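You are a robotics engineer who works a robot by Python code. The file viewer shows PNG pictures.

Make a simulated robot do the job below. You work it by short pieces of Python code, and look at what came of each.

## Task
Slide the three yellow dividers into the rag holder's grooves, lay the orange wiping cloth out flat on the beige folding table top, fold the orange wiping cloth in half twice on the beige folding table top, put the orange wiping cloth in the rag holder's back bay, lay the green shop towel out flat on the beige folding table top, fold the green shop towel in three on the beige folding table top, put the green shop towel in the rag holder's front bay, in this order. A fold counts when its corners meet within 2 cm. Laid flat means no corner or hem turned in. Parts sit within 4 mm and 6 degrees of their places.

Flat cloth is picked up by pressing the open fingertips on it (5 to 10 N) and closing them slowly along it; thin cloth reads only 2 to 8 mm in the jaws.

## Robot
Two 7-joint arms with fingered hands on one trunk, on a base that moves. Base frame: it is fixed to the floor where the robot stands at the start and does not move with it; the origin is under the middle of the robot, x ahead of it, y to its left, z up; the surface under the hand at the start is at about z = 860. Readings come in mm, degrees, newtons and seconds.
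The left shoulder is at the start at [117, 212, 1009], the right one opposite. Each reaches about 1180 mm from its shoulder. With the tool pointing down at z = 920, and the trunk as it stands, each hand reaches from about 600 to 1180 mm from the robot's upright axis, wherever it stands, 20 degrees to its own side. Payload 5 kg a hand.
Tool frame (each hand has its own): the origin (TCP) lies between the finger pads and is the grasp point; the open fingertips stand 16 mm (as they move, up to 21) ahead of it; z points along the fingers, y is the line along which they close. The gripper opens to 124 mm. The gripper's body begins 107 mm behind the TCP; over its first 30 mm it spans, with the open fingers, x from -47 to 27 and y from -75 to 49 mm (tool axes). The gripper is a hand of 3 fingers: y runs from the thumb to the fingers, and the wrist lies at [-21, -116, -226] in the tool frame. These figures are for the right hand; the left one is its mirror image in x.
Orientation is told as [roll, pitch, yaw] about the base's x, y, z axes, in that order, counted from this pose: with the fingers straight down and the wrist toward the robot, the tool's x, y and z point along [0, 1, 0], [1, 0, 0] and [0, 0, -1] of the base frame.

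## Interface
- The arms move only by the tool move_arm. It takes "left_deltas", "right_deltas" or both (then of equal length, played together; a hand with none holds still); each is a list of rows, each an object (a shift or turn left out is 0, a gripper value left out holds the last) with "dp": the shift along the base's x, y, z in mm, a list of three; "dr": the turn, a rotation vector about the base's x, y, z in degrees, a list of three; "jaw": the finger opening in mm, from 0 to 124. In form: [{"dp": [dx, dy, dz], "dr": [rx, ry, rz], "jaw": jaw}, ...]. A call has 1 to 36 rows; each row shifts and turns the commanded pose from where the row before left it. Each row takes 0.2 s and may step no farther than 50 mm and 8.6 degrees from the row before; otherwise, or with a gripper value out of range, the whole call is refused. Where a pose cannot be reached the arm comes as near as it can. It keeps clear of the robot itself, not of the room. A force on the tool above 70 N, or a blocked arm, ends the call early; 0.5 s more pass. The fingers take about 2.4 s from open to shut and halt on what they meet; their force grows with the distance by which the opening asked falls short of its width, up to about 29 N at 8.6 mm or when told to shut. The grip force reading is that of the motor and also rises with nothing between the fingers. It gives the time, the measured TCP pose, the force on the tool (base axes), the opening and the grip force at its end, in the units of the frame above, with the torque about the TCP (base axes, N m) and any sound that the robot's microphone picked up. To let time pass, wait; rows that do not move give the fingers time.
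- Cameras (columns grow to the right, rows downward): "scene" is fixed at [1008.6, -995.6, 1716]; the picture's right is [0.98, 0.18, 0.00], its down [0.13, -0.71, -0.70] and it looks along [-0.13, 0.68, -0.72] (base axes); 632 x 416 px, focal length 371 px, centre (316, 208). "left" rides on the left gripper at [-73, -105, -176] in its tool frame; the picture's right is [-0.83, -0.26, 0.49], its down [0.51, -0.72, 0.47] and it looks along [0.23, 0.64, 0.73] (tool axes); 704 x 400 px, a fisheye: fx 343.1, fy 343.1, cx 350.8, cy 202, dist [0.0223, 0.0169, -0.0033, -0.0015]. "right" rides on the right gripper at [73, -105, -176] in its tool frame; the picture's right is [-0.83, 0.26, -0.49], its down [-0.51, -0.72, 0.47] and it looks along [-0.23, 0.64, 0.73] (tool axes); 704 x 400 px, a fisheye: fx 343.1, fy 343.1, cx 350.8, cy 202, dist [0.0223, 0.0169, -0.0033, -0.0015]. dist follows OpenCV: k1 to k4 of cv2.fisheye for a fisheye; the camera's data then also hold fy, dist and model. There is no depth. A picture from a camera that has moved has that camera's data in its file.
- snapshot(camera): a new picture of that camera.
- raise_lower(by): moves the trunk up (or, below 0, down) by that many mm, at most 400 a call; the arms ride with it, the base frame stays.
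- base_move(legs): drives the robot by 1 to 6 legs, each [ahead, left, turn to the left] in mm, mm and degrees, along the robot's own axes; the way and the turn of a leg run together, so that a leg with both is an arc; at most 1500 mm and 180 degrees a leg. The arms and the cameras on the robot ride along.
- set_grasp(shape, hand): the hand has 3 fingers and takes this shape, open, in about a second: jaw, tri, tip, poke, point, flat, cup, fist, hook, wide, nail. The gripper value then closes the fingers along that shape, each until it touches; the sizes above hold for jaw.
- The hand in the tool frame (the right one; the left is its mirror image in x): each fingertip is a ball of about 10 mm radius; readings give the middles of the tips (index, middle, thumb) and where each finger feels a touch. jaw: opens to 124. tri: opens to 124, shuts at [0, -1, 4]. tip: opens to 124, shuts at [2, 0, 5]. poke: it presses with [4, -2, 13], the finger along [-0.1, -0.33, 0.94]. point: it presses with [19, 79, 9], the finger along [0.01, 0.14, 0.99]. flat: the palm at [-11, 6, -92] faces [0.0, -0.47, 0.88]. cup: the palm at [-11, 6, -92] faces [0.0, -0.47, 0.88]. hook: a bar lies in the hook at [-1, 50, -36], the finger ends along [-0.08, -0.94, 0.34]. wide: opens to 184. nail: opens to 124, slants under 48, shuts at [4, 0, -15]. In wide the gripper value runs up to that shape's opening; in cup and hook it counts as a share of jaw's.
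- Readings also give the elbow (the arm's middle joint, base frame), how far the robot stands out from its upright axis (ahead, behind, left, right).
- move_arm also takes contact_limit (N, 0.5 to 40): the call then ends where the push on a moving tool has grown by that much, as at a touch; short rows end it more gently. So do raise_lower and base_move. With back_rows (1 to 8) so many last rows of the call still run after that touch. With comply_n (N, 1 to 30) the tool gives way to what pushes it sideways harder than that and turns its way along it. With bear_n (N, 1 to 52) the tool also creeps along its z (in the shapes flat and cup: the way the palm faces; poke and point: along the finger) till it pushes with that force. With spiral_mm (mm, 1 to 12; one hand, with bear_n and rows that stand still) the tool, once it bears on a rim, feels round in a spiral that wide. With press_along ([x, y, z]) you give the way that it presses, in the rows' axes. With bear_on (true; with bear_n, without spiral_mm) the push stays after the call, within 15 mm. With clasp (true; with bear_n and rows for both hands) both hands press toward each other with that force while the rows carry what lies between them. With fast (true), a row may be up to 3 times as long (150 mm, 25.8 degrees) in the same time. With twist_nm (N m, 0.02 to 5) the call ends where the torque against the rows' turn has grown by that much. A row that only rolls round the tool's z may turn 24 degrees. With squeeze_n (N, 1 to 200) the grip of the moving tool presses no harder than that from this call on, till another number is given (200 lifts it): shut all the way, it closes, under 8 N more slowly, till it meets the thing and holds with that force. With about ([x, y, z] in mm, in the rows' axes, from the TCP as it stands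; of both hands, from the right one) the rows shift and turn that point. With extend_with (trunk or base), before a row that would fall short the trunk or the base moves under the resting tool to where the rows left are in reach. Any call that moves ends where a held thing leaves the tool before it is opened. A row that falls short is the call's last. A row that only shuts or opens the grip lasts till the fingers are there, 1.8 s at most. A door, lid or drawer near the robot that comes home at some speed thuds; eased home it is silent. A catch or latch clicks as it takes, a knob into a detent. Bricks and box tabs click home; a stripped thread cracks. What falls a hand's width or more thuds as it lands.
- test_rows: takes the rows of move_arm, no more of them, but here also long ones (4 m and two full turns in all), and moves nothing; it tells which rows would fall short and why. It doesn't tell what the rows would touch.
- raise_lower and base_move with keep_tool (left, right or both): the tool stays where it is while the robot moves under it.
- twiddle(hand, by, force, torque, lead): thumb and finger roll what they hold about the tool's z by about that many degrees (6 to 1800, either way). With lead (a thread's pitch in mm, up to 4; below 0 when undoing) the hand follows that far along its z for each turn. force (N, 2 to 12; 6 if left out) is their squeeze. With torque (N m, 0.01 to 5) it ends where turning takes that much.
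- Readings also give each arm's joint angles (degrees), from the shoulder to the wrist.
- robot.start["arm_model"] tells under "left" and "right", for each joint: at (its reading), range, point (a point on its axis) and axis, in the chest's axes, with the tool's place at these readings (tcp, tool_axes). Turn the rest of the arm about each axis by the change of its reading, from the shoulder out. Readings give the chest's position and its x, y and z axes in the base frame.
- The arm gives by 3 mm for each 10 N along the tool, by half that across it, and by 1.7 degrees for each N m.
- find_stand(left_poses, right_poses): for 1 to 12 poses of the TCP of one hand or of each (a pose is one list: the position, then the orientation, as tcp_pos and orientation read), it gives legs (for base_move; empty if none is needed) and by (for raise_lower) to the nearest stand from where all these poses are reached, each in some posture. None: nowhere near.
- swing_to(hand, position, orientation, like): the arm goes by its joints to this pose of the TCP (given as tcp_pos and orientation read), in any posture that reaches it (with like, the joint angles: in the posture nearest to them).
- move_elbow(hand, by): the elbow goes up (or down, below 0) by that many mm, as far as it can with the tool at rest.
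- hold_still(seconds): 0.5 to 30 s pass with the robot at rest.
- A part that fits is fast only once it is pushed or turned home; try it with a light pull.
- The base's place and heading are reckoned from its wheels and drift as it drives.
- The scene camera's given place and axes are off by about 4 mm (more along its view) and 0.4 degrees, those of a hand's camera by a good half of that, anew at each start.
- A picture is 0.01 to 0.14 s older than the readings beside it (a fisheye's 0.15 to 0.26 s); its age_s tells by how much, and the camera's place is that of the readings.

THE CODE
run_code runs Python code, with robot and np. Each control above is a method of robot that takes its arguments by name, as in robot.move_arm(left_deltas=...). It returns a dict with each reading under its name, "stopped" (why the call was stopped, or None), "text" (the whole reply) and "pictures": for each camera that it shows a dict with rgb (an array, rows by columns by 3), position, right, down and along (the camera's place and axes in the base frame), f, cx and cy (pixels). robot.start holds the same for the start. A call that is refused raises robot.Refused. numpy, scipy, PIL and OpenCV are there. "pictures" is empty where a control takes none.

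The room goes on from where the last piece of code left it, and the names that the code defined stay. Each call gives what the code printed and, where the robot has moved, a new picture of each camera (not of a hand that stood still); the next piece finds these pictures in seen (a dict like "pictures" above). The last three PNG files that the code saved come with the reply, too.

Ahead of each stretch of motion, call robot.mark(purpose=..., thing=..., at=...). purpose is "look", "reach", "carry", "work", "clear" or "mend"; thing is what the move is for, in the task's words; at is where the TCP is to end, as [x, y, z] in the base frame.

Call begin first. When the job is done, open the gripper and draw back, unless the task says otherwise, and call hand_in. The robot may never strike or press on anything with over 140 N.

Request:
begin()

```text
The code runs in /workdir/runs/start0.
clock: 0.0
left_tcp_pos: [591.8, 288.7, 1160.1]
left_orientation: [-0.1, -0.1, -0.1]
left_force: [0.0, 0.3, 0.5]
left_ft_torque: [-0.02, 0.01, -0.01]
left_width: 123.4
left_grasp_force: 0.1
left_shape: jaw
left_fingertips: [[-8.8, 70.5, 3.9], [15.8, 71.1, 4.6], [0.1, -71.7, 1.7]]
left_joint angles: [139.2, 59.4, -44.2, 119.2, 87.8, -115.2, 53.7]
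left_elbow: [373.9, 611.2, 1077.2]
right_tcp_pos: [707.7, -266.3, 1131.3]
right_orientation: [-0.1, 0.0, 0.0]
right_force: [0.2, -0.2, 0.7]
right_ft_torque: [-0.03, 0.01, -0.03]
right_width: 123.8
right_grasp_force: 0.1
right_shape: jaw
right_fingertips: [[8.7, 71.2, 4.4], [-15.9, 72.2, 5.5], [0.2, -72.0, 1.9]]
right_joint angles: [129.8, 49.2, -41.7, 109.2, -107.6, 113.9, -133.9]
right_elbow: [447.1, -558.4, 1034.7]
trunk travel left (down, up): [-200.0, 363.0]
robot x, y, heading: [-1.3, 0.7, -0.1]
stands out: [804.0, 304.0, 706.0, 655.0]
chest position: [101.8, -0.3, 1022.5]
chest axes: [[0.766, 0.0, -0.6429], [0.0, 1.0, 0.0], [0.6429, 0.0, 0.766]]
at 0 s; pictures: scene, right, left
```

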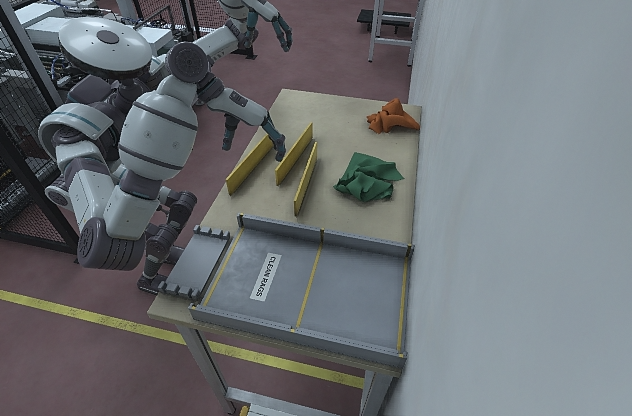

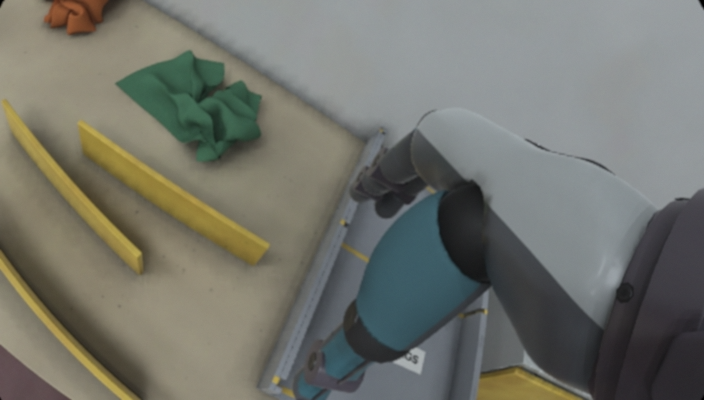

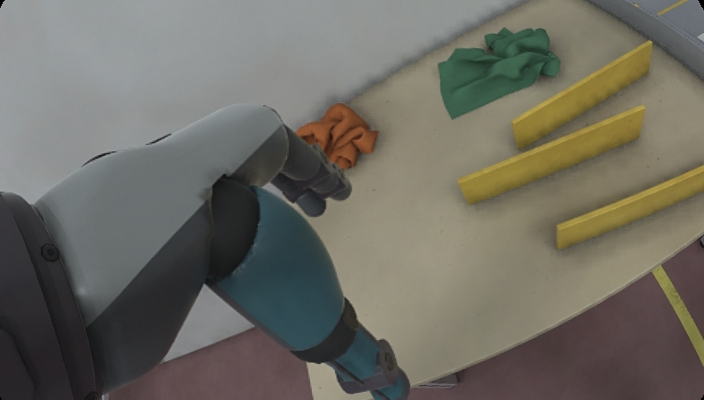

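```python
import numpy as np, cv2, json
from PIL import Image
print(robot.start.keys())
for k,v in robot.start['pictures'].items():
    print(k,{kk:(vv if kk!='rgb' else vv.shape) for kk,vv in v.items()})
print(robot.start['arm_model'])
def crop(p,box,s,name):
    im=Image.fromarray(p['rgb']).crop(box)
    im=im.resize((int(im.width*s),int(im.height*s)),Image.BICUBIC)
    im.save(name)
P0=robot.start['pictures']
crop(P0['scene'],(130,190,430,400),5,'a.png')
crop(P0['scene'],(200,70,440,240),6,'b.png')
crop(P0['right'],(0,0,704,400),2,'c.png')
```

```text
dict_keys(['stopped', 'text', 'clock', 'left_tcp_pos', 'left_orientation', 'left_force', 'left_ft_torque', 'left_width', 'left_grasp_force', 'left_shape', 'left_fingertips', 'left_joint angles', 'left_elbow', 'right_tcp_pos', 'right_orientation', 'right_force', 'right_ft_torque', 'right_width', 'right_grasp_force', 'right_shape', 'right_fingertips', 'right_joint angles', 'right_elbow', 'trunk travel left (down, up)', 'robot x, y, heading', 'stands out', 'chest position', 'chest axes', 'pictures', 'arm_model'])
scene {'position': array([1008.6, -995.6, 1716. ]), 'right': array([0.9833, 0.1819, 0.    ]), 'down': array([ 0.1305, -0.7056, -0.6965]), 'along': array([-0.1267,  0.6849, -0.7175]), 'f': 371.4, 'cx': 316.0, 'cy': 208.0, 'age_s': 0.076, 'rgb': (416, 632, 3)}
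right {'position': array([ 603.8, -193.7, 1304.7]), 'right': array([ 0.2615, -0.8301,  0.4926]), 'down': array([-0.7208, -0.5074, -0.4722]), 'along': array([ 0.6419, -0.2316, -0.731 ]), 'f': 343.1, 'cx': 350.8, 'cy': 202.0, 'fy': 343.1, 'dist': array([ 0.0223,  0.0169, -0.0033, -0.0015]), 'model': 'fisheye', 'age_s': 0.18, 'rgb': (400, 704, 3)}
left {'position': array([ 485.9,  215.3, 1336.9]), 'right': array([-0.2624, -0.8303, -0.4917]), 'down': array([-0.7211,  0.5073, -0.4719]), 'along': array([ 0.6412,  0.2307, -0.7319]), 'f': 343.1, 'cx': 350.8, 'cy': 202.0, 'fy': 343.1, 'dist': array([ 0.0223,  0.0169, -0.0033, -0.0015]), 'model': 'fisheye', 'age_s': 0.237, 'rgb': (400, 704, 3)}
{'left': {'at': [139.19, 59.45, -44.16, 119.18, 87.83, -115.17, 53.65], 'range': [[-66.0, 170.0], [-23.0, 147.0], [-147.0, 147.0], [2.0, 144.0], [-164.0, 164.0], [-115.0, 115.0], [-172.0, 172.0]], 'point': [[20.0, 127.9, 0.0], [20.0, 211.7, 0.0], [67.7, 335.3, 55.2], [173.5, 611.0, 217.2], [139.8, 528.8, 332.8], [51.6, 309.8, 518.5], [105.2, 309.8, 506.1]], 'axis': [[0.0, -1.0, 0.0], [-0.7569, 0.0, 0.6535], [-0.3322, -0.8611, -0.3848], [0.9311, -0.3647, 0.0123], [0.2937, 0.729, -0.6182], [-0.181, -0.5926, -0.7849], [-0.9744, -0.0001, 0.2248]], 'slides': [False, False, False, False, False, False, False], 'tcp': [285.2, 288.5, 420.2], 'tool_axes': [[-0.0001, 1.0, 0.0], [0.766, 0.0, 0.6429], [0.6429, 0.0001, -0.766]]}, 'right': {'at': [129.84, 49.16, -41.66, 109.23, -107.64, 113.91, -133.85], 'range': [[-66.0, 170.0], [-23.0, 147.0], [-147.0, 147.0], [2.0, 144.0], [-164.0, 164.0], [-115.0, 115.0], [-172.0, 172.0]], 'point': [[20.0, -128.0, 0.0], [20.0, -211.7, 0.0], [92.1, -320.3, 60.1], [256.9, -558.1, 232.6], [237.1, -485.4, 357.4], [161.2, -287.3, 570.0], [214.8, -287.3, 557.6]], 'axis': [[0.0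, -1.0, 0.0], [0.6407, 0.0, -0.7678], [0.5021, -0.7566, 0.4189], [-0.8599, -0.4885, 0.1483], [-0.2526, 0.6596, 0.7079], [-0.1621, 0.6924, -0.703], [0.9744, -0.0001, -0.2248]], 'slides': [False, False, False, False, False, False, False], 'tcp': [394.9, -266.0, 471.7], 'tool_axes': [[-0.0001, 1.0, -0.0005], [0.7659, 0.0004, 0.6429], [0.6429, -0.0003, -0.7659]]}}
at 0 s; pictures: a.png, b.png, c.png
```

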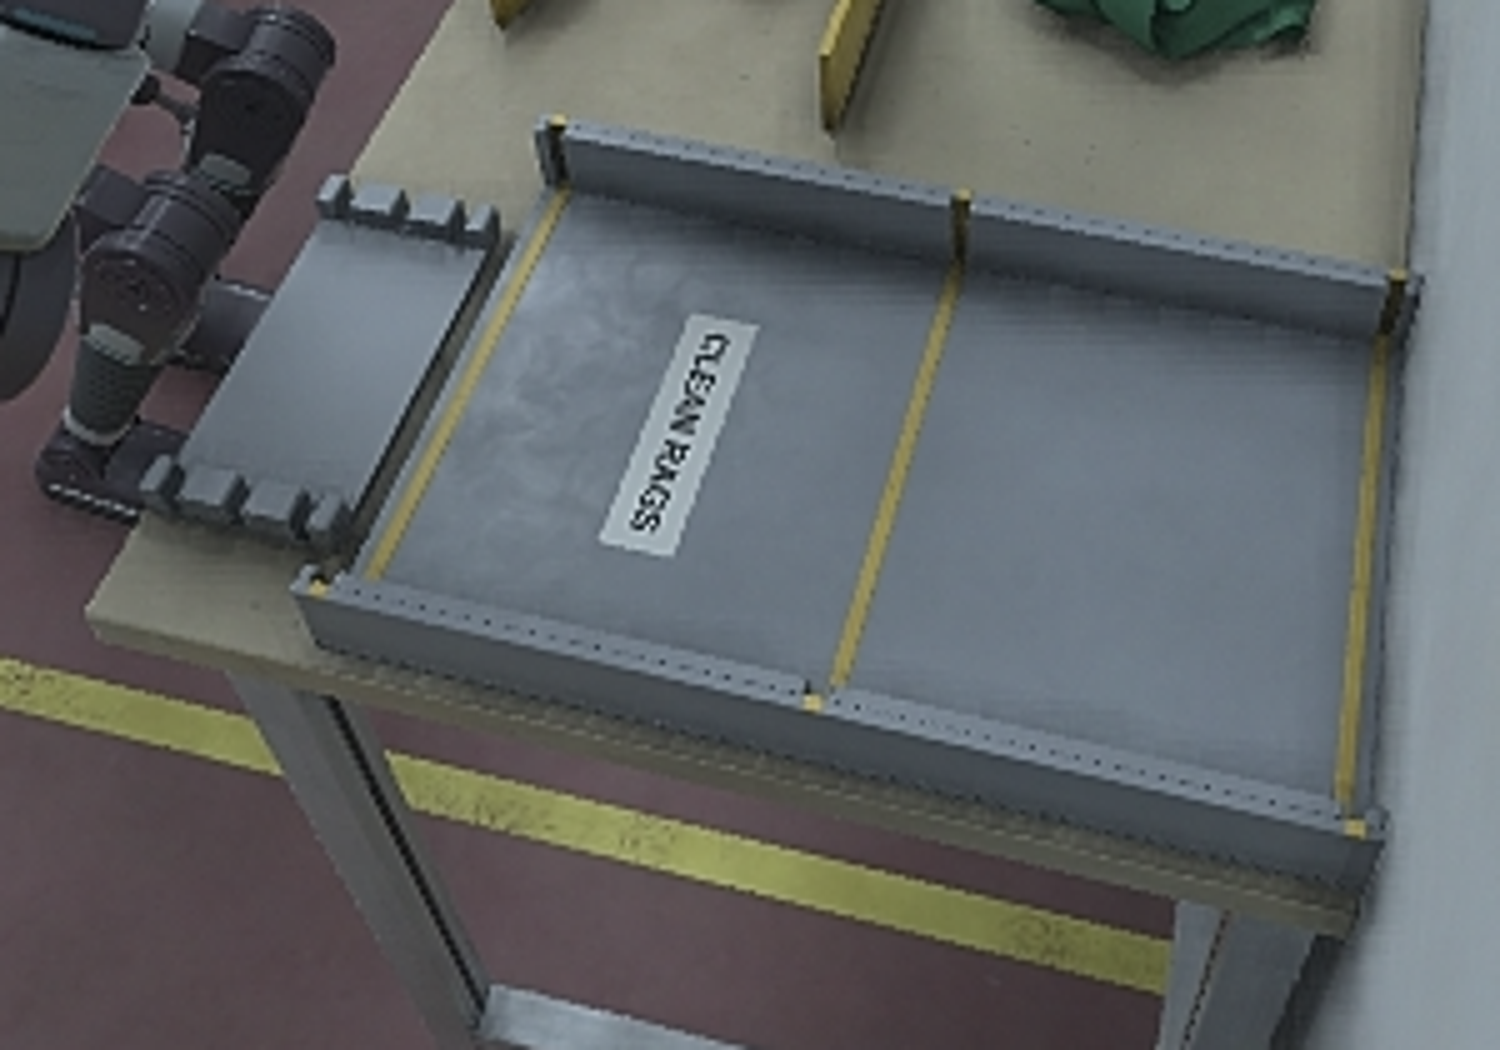

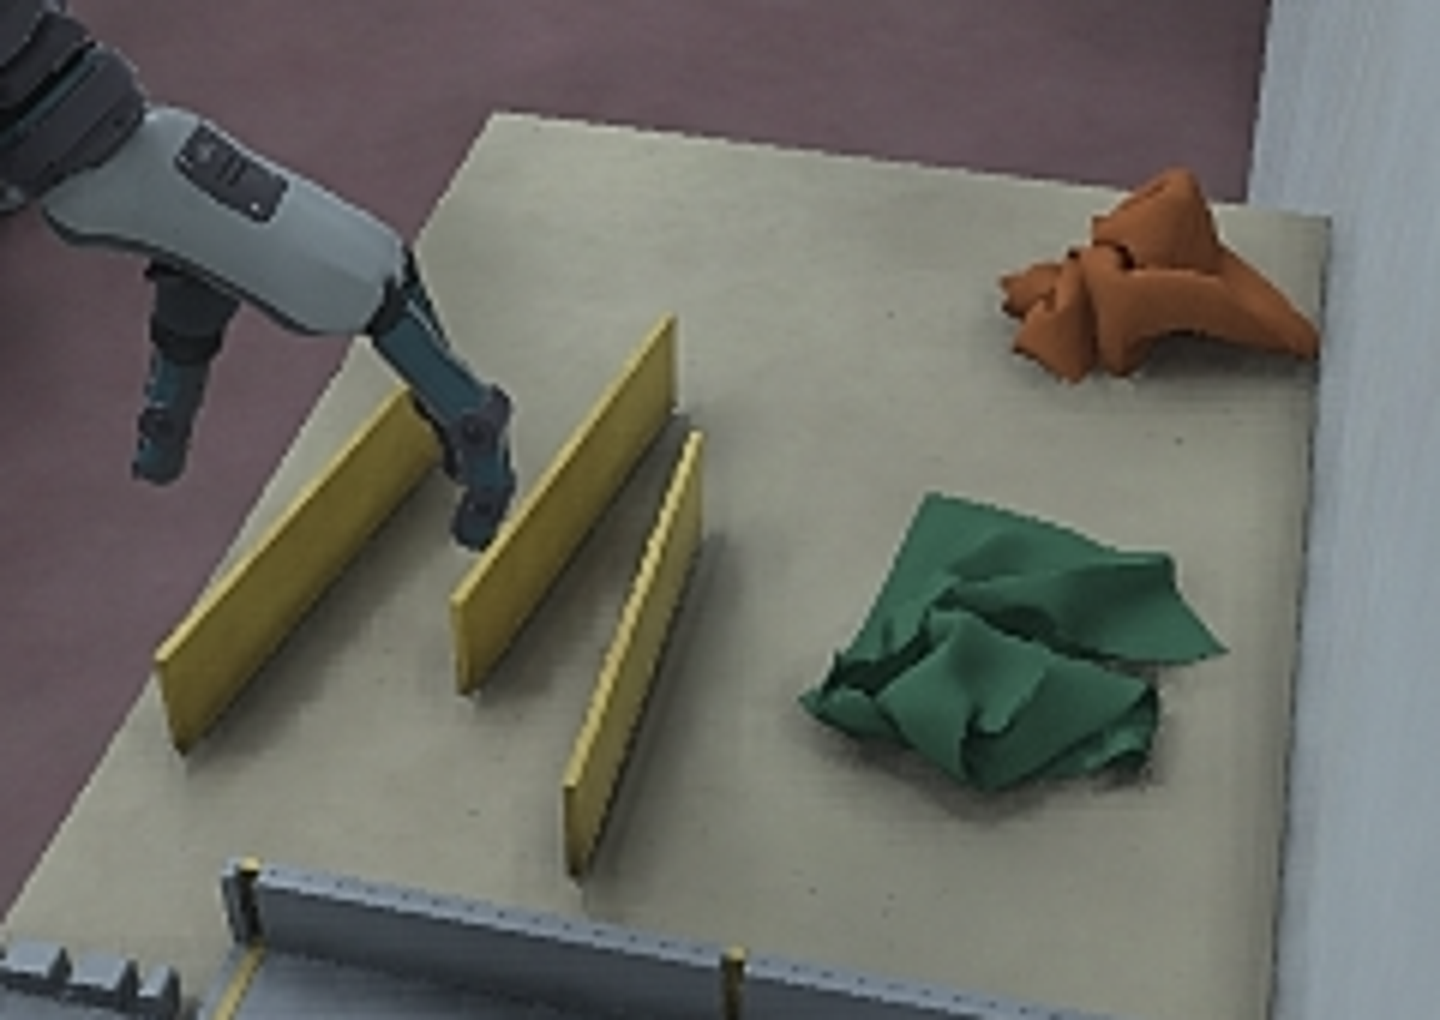

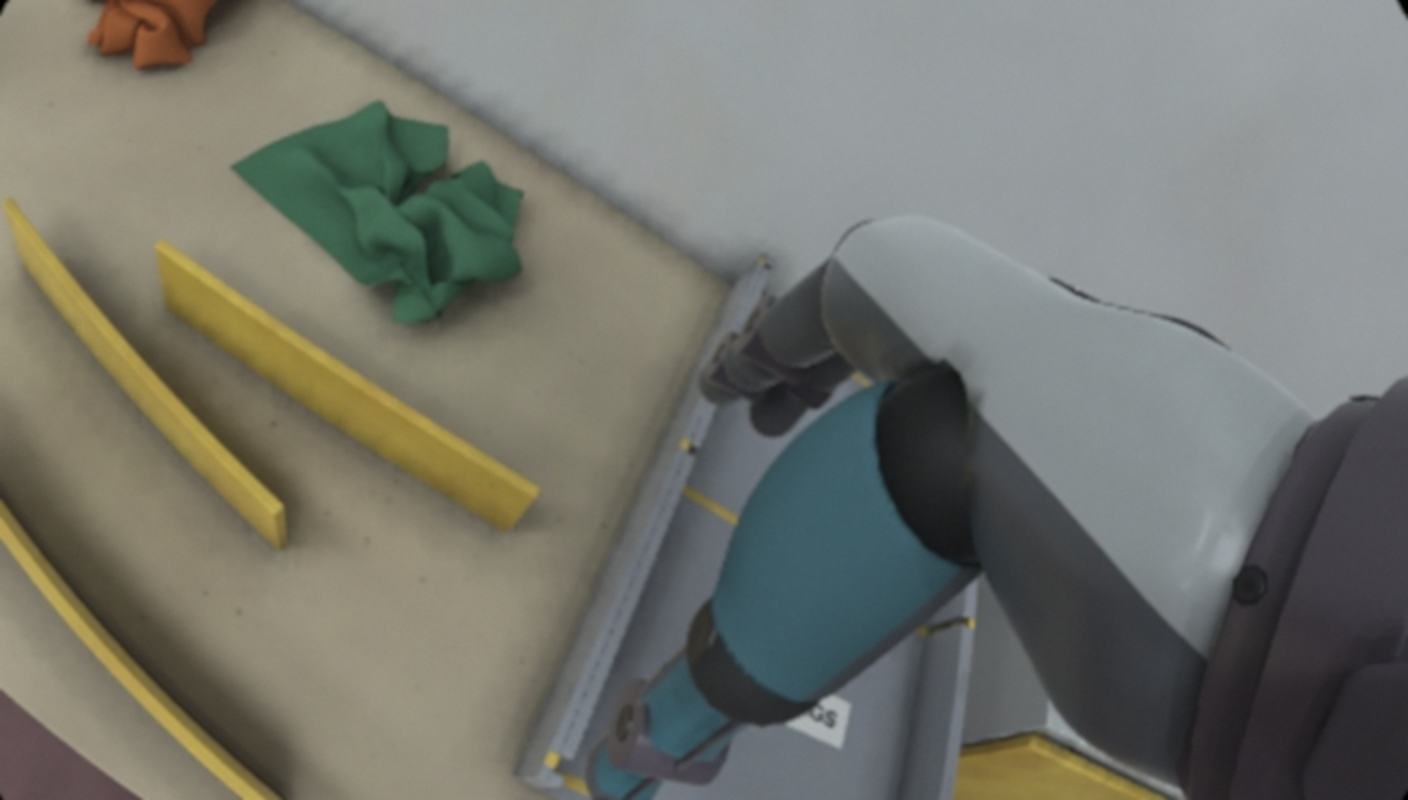

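```python
from scipy.spatial.transform import Rotation as Rot
from scipy.optimize import least_squares
np.set_printoptions(precision=1,suppress=True,linewidth=160)
def camR(p):
    R=np.array([p['right'],p['down'],p['along']],float)
    U,S,Vt=np.linalg.svd(R); return U@Vt
def proj(p,X):
    X=np.asarray(X,float); sh=X.shape[:-1]
    Y=(X.reshape(-1,3)-np.array(p['position']))@camR(p).T
    if p.get('model')=='fisheye':
        r=np.hypot(Y[:,0],Y[:,1])+1e-9; th=np.arctan2(r,Y[:,2]); k=p['dist']
        td=th*(1+k[0]*th**2+k[1]*th**4+k[2]*th**6+k[3]*th**8)
        u=p['f']*td*Y[:,0]/r+p['cx']; v=p['fy']*td*Y[:,1]/r+p['cy']
        bad=th>1.45; u[bad]=-1e4; v[bad]=-1e4
    else:
        u=p['f']*Y[:,0]/Y[:,2]+p['cx']; v=p['f']*Y[:,1]/Y[:,2]+p['cy']
    return np.stack([u,v],-1).reshape(sh+(2,))
def ray(p,uv):
    x=(uv[0]-p['cx'])/p['f']; y=(uv[1]-p['cy'])/p.get('fy',p['f'])
    if p.get('model')=='fisheye':
        td=np.hypot(x,y)+1e-12; k=p['dist']; th=td
        for _ in range(20):
            th=td/(1+k[0]*th**2+k[1]*th**4+k[2]*th**6+k[3]*th**8)
        d=np.array([np.sin(th)*x/td,np.sin(th)*y/td,np.cos(th)])
    else: d=np.array([x,y,1.]); d/=np.linalg.norm(d)
    return camR(p).T@d
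def onz(p,uv,z):
    d=ray(p,uv); o=np.array(p['position'],float); return o+d*(z-o[2])/d[2]
def tri(*obs):
    A=np.zeros((3,3)); b=np.zeros(3)
    for p,uv in obs:
        d=ray(p,uv); M=np.eye(3)-np.outer(d,d); A+=M; b+=M@np.array(p['position'])
    X=np.linalg.solve(A,b)
    return X,[round(float(np.linalg.norm(proj(p,X)-np.array(uv))),1) for p,uv in obs]
def ortho(p,z,xr,yr,s,name=None,grid=50,gain=1.0,pts=None):
    # top view: up = +x, left = +y
    xs=xr[1]-(np.arange(int((xr[1]-xr[0])*s))+.5)/s; ys=yr[1]-(np.arange(int((yr[1]-yr[0])*s))+.5)/s
    Y,X=np.meshgrid(ys,xs)
    uv=proj(p,np.stack([X,Y,np.full_like(X,z)],-1)).astype(np.float32)
    im=cv2.remap(p['rgb'],uv[...,0]-0.5,uv[...,1]-0.5,cv2.INTER_CUBIC)
    im=np.clip(im.astype(float)*gain,0,255).astype(np.uint8)
    if grid:
        ov=im.copy()
        for x in range(int(np.ceil(xr[0]/grid))*grid,int(xr[1])+1,grid):
            r=int((xr[1]-x)*s); cv2.line(ov,(0,r),(im.shape[1],r),(255,255,255),1)
        for y in range(int(np.ceil(yr[0]/grid))*grid,int(yr[1])+1,grid):
            c=int((yr[1]-y)*s); cv2.line(ov,(c,0),(c,im.shape[0]),(255,255,255),1)
        im=cv2.addWeighted(ov,0.25,im,0.75,0)
        for x in range(int(np.ceil(xr[0]/grid))*grid,int(xr[1])+1,grid):
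            cv2.putText(im,str(x),(2,int((xr[1]-x)*s)-2),0,0.45,(255,255,0),1)
        for y in range(int(np.ceil(yr[0]/grid))*grid,int(yr[1])+1,grid):
            cv2.putText(im,str(y),(int((yr[1]-y)*s)+2,12),0,0.45,(0,255,255),1)
    if pts is not None:
        for q in pts: cv2.circle(im,(int((yr[1]-q[1])*s),int((xr[1]-q[0])*s)),3,(255,0,255),-1)
    if name: Image.fromarray(im).save(name)
    return im
ortho(P0['scene'],860,(400,1250),(-750,700),1.0,'a.png',gain=1.3)
ortho(P0['left'],860,(400,1250),(-750,700),1.0,'b.png',gain=1.3)
ortho(P0['right'],860,(400,1250),(-750,700),1.0,'c.png',gain=1.3)
```

```text
at 0 s; pictures: a.png, b.png, c.png
```

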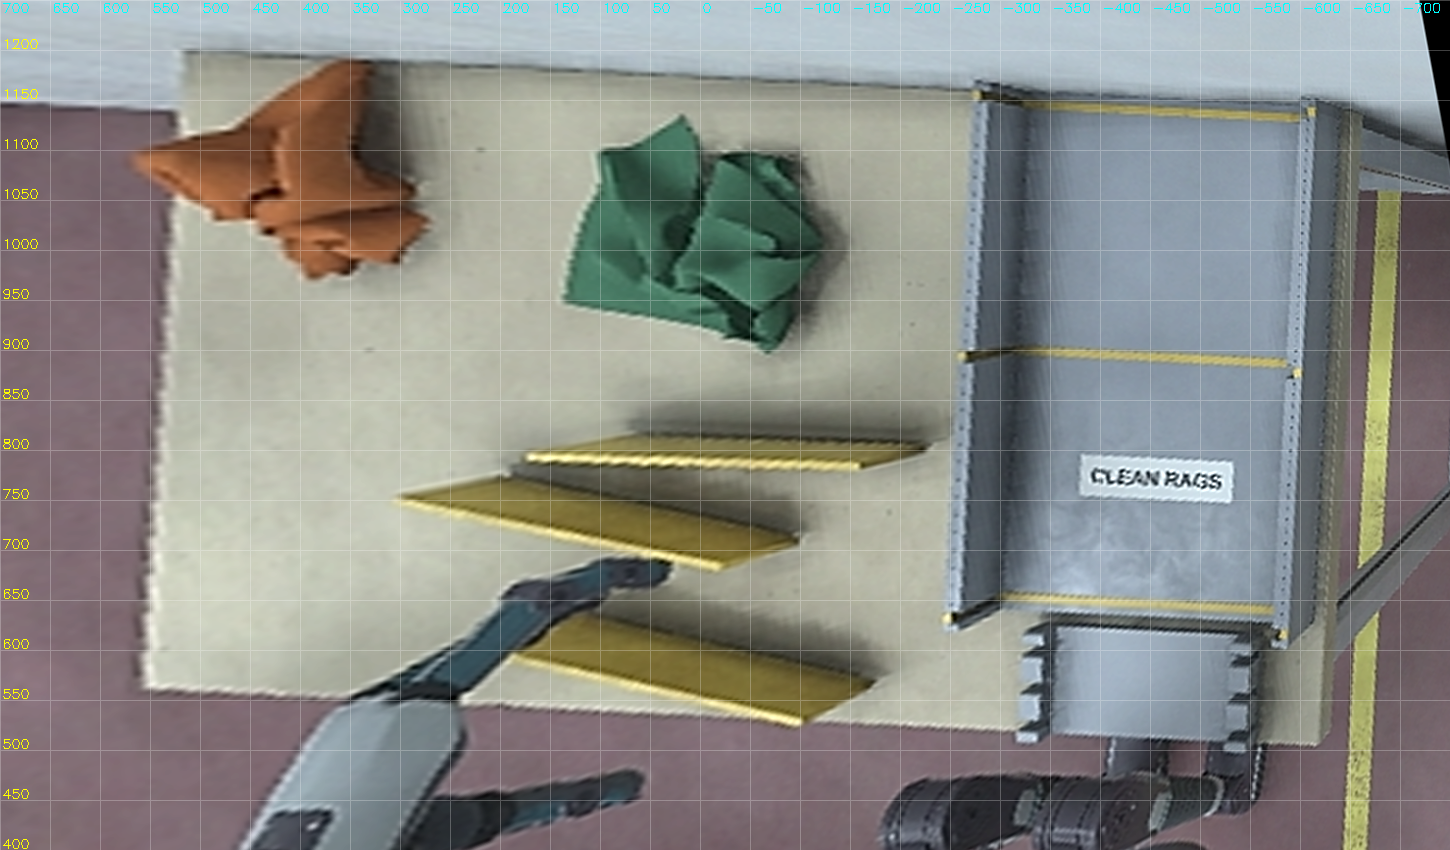

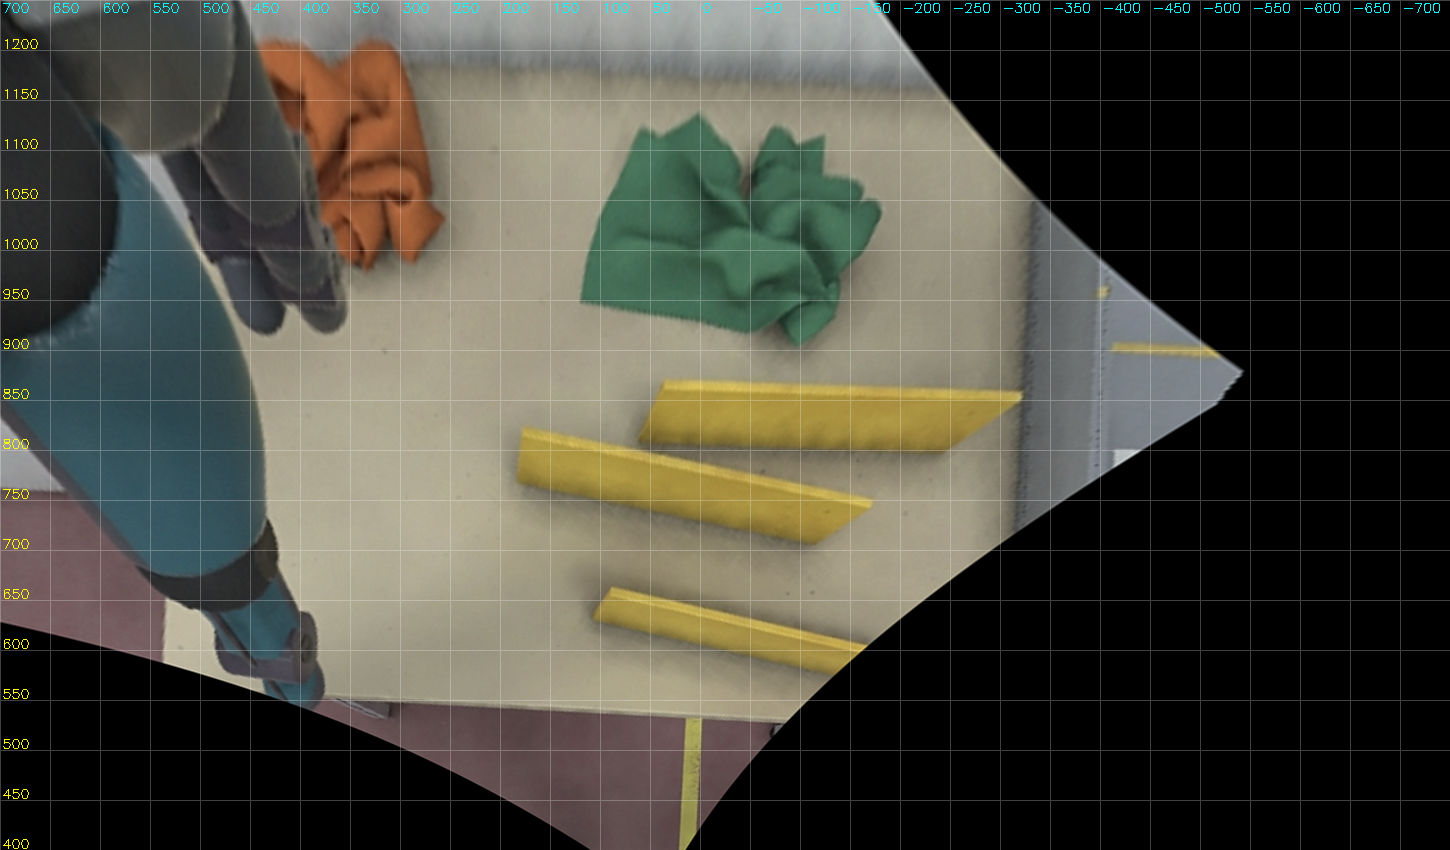

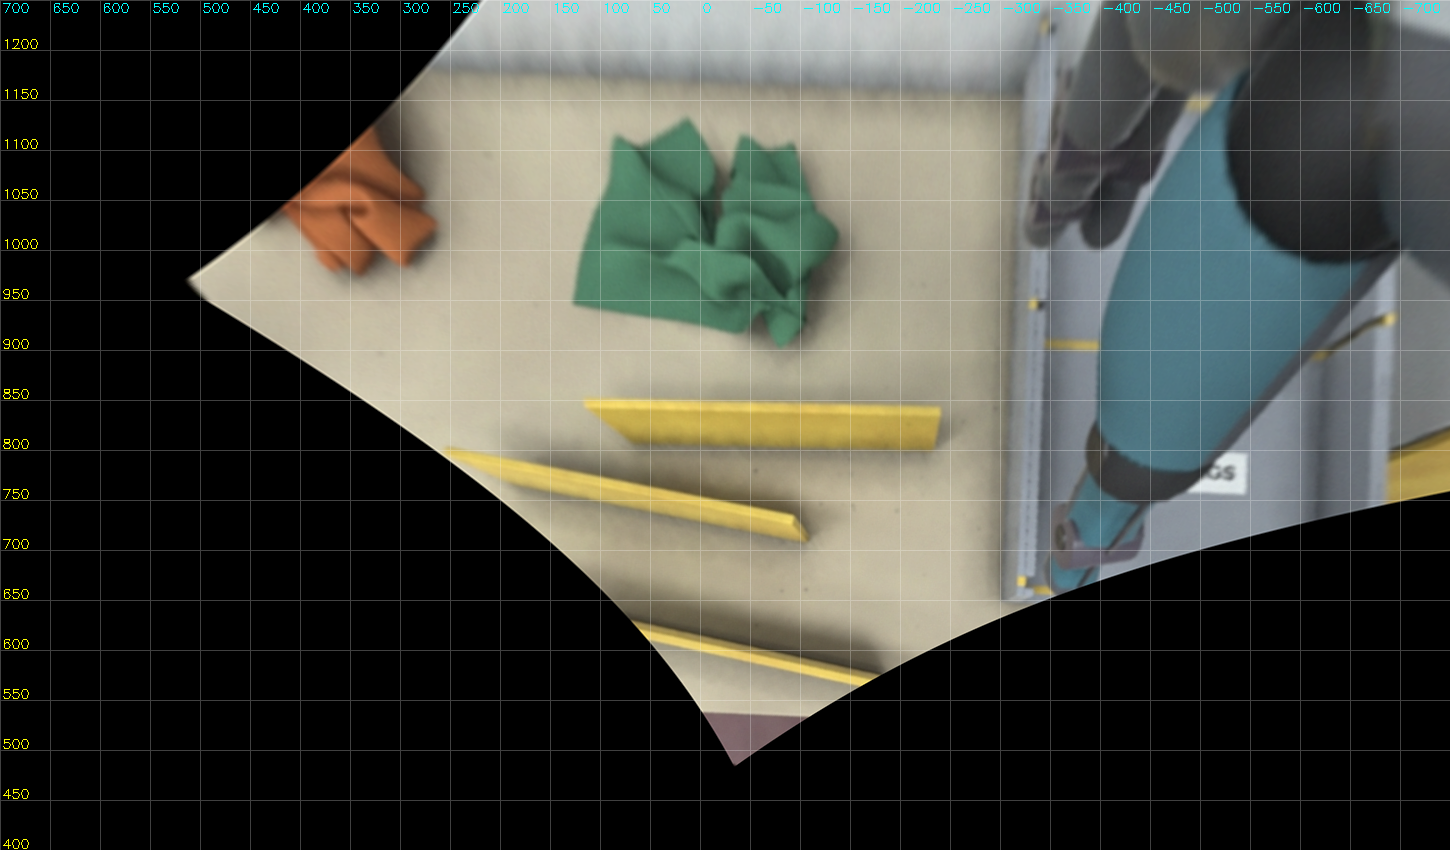

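```python
def zoom(p,box,s,name=None,step=10,pts=None,gain=1.0,lines=None):
    x0,y0,x1,y1=box
    im=np.array(Image.fromarray(p['rgb']).crop(box).resize((int((x1-x0)*s),int((y1-y0)*s)),Image.BICUBIC))
    im=np.clip(im.astype(float)*gain,0,255).astype(np.uint8)
    if step:
        for x in range(int(np.ceil(x0/step))*step,x1,step):
            c=int((x-x0)*s); cv2.line(im,(c,0),(c,8),(0,255,255),1); cv2.putText(im,str(x),(c+1,20),0,0.4,(0,255,255),1)
        for y in range(int(np.ceil(y0/step))*step,y1,step):
            r=int((y-y0)*s); cv2.line(im,(0,r),(8,r),(255,255,0),1); cv2.putText(im,str(y),(10,r+4),0,0.4,(255,255,0),1)
    if pts is not None:
        for q in np.reshape(pts,(-1,2)): cv2.circle(im,(int(round((q[0]-x0)*s)),int(round((q[1]-y0)*s))),2,(255,0,255),-1)
    if lines is not None:
        for L in lines:
            q=(np.array(L)-[x0,y0])*s
            cv2.polylines(im,[np.round(q*8).astype(np.int32)],False,(255,0,255),1,cv2.LINE_AA,3)
    if name: Image.fromarray(im).save(name)
    return im
zoom(P0['left'],(420,0,704,270),5,'a.png',step=20)
zoom(P0['right'],(0,40,400,400),4,'b.png',step=20)
zoom(P0['scene'],(210,110,330,230),10,'c.png',gain=1.3)
```

```text
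at 0 s; pictures: a.png, b.png, c.png
```

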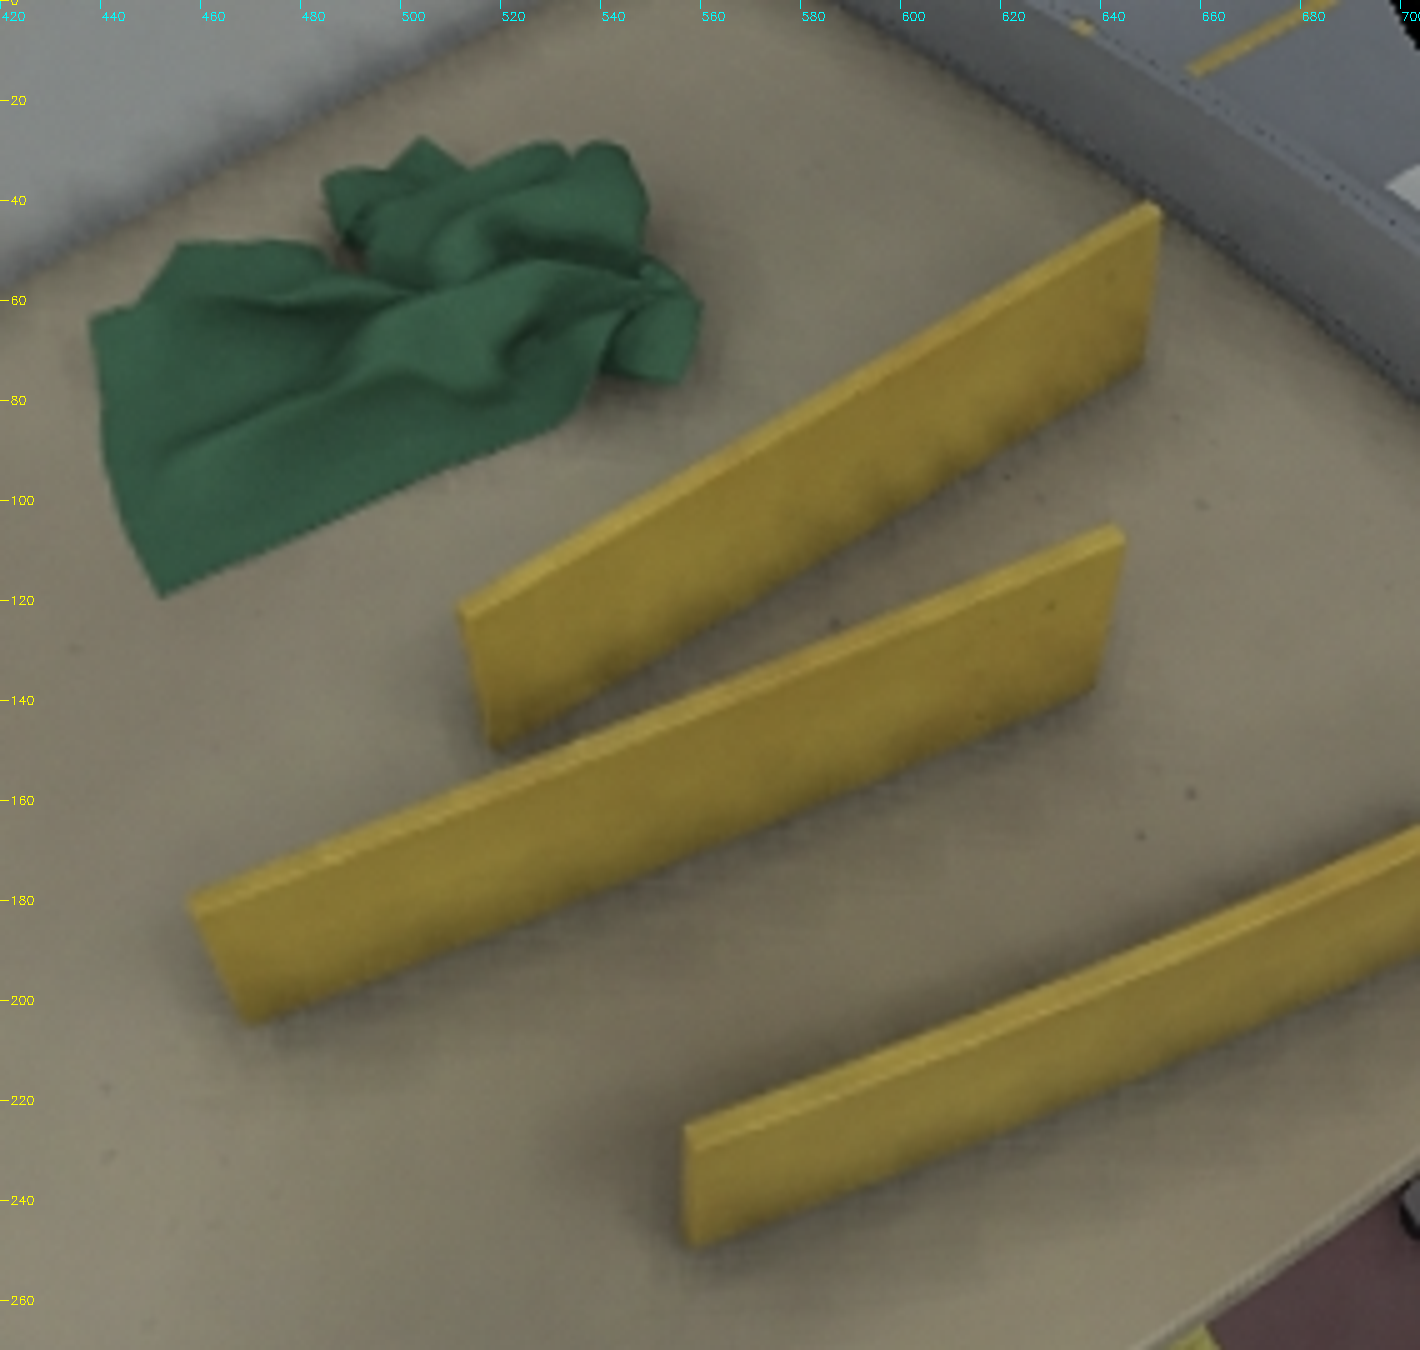

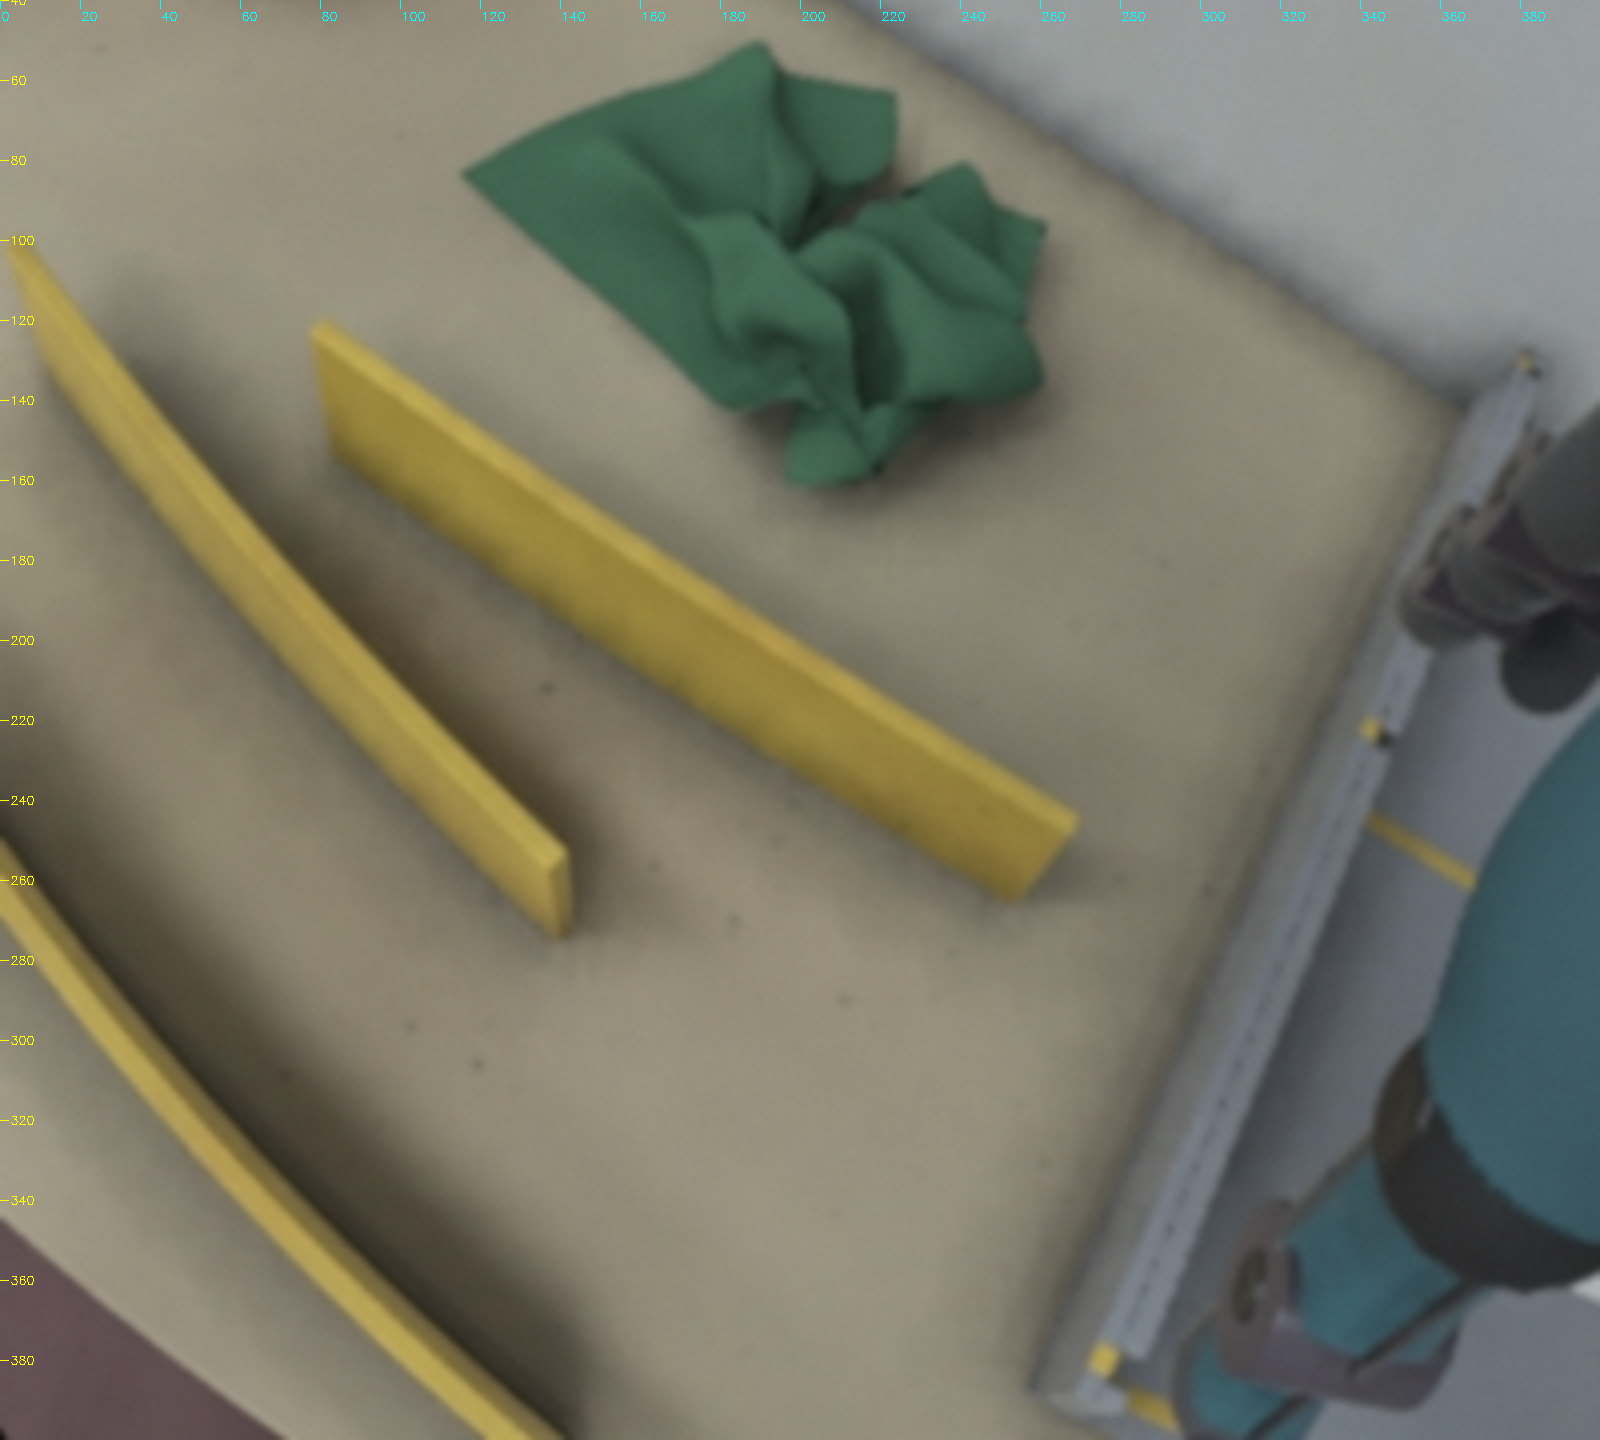

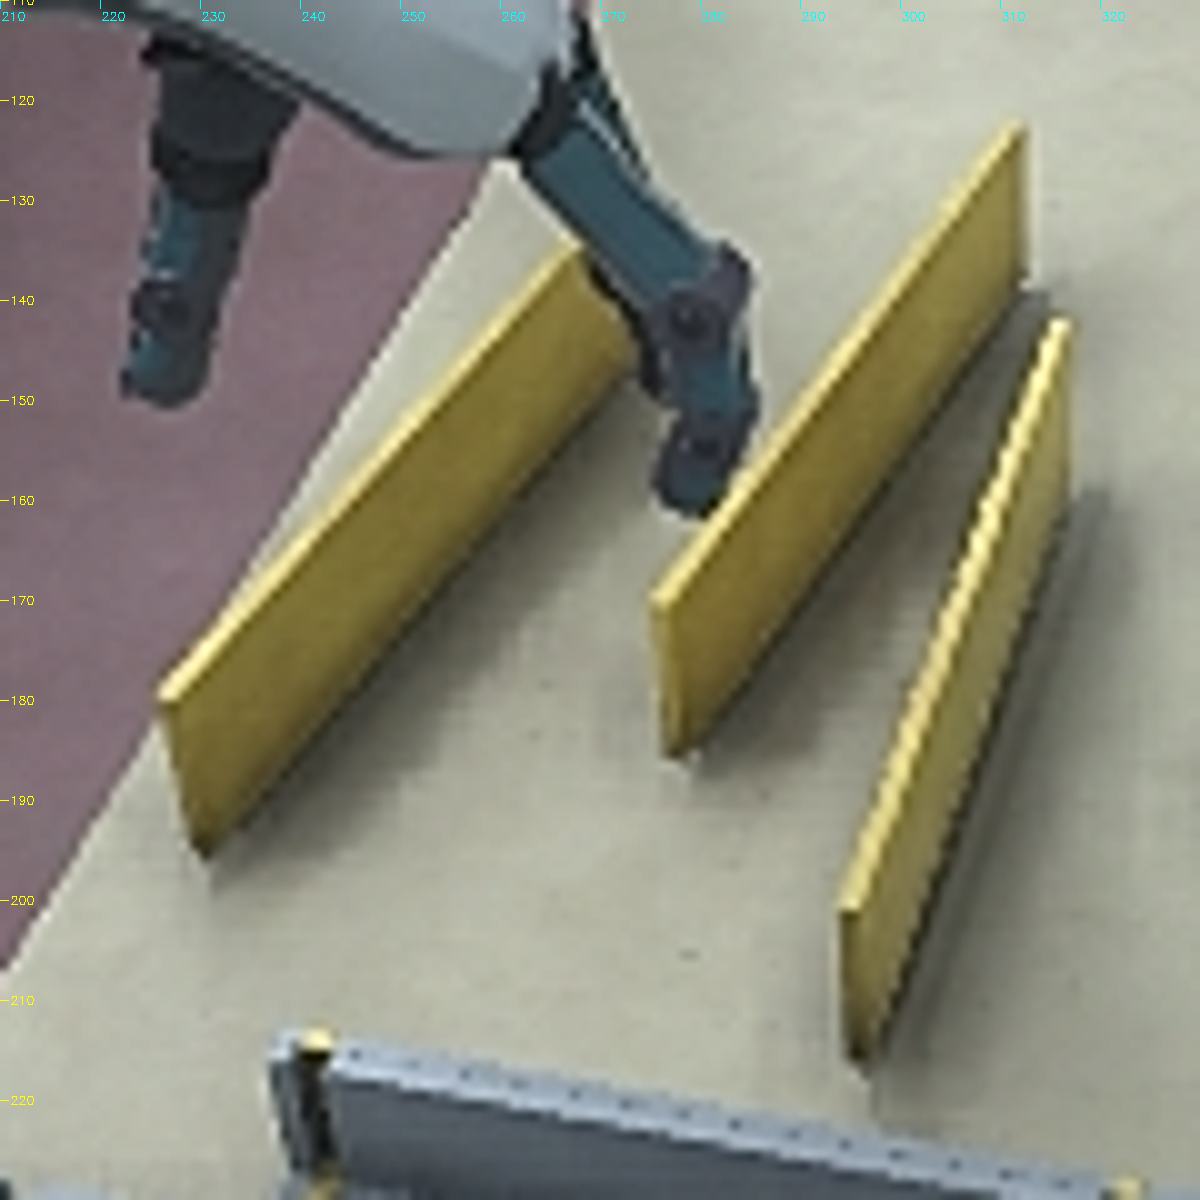

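```python
S,L,R=P0['scene'],P0['left'],P0['right']
obs={
'Cl':[('left',(513,121.4)),('right',(79.8,122)),('scene',(316.2,142))],
'Cr':[('left',(651,41.6)),('right',(268.5,246)),('scene',(295,200.7))],
'Bl':[('left',(458.4,180.6)),('right',(3.3,100.7)),('scene',(311.8,122.2))],
'Br':[('left',(644,106.2)),('right',(139.5,254.5)),('scene',(275.9,170))],
's1':[('left',(658.2,158.6)),('right',(119.5,306)),('scene',(264.5,178.3))],
's2':[('left',(648.2,167.2)),('right',(102.8,296.5))],
's3':[('left',(587,124.8)),('right',(136.8,212))],
's4':[('left',(660.6,100.8)),('right',(211.2,289.8)),('scene',(278.8,205.4))],
'gc':[('left',(452.4,119.6)),('right',(115.2,83.5)),('scene',(355,152))],
'm1l':[('right',(276,380)),('scene',(241.7,214))],
'm2l':[('right',(342.8,222.2)),('left',(636.4,5.4)),('scene',(322.6,229.2))],
'm3l':[('right',(381,129.8)),('scene',(409.8,245))],
'm2r':[('right',(485,312)),('scene',(292.6,330.6))],
}
for k,o in obs.items(): print(k,*tri(*[(P0[c],uv) for c,uv in o]))
zoom(S,(180,200,310,340),9,'a.png',gain=1.3)
zoom(S,(290,215,430,380),8,'b.png',gain=1.3)
zoom(R,(250,110,520,400),5,'c.png',gain=1.3,step=20)
```

```text
Cl [808.9  63.7 935.3] [1.7, 2.4, 1.5]
Cr [ 799.4 -233.3  935.1] [2.9, 1.2, 1.5]
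Bl [769.8 183.6 934.2] [1.5, 3.2, 1.7]
Br [ 708.7 -109.3  936.6] [2.7, 0.7, 1.2]
s1 [ 658.2 -102.   879.6] [4.9, 6.5, 3.1]
s2 [656.5 -84.  865.7] [1.4, 1.8]
s3 [774.9 -58.3 867.8] [0.7, 0.8]
s4 [ 736.3 -197.6  867.8] [2.5, 0.8, 1.1]
gc [944.6 123.  866.1] [1.9, 1.8, 1.5]
m1l [ 659.4 -303.2  924. ] [0.0, 0.0]
m2l [ 898.7 -317.1  922.6] [2.1, 2.3, 1.2]
m3l [1145.6 -324.4  916.9] [0.2, 0.1]
m2r [ 886.5 -623.8  917.2] [0.4, 0.4]
at 0 s; pictures: a.png, b.png, c.png
```

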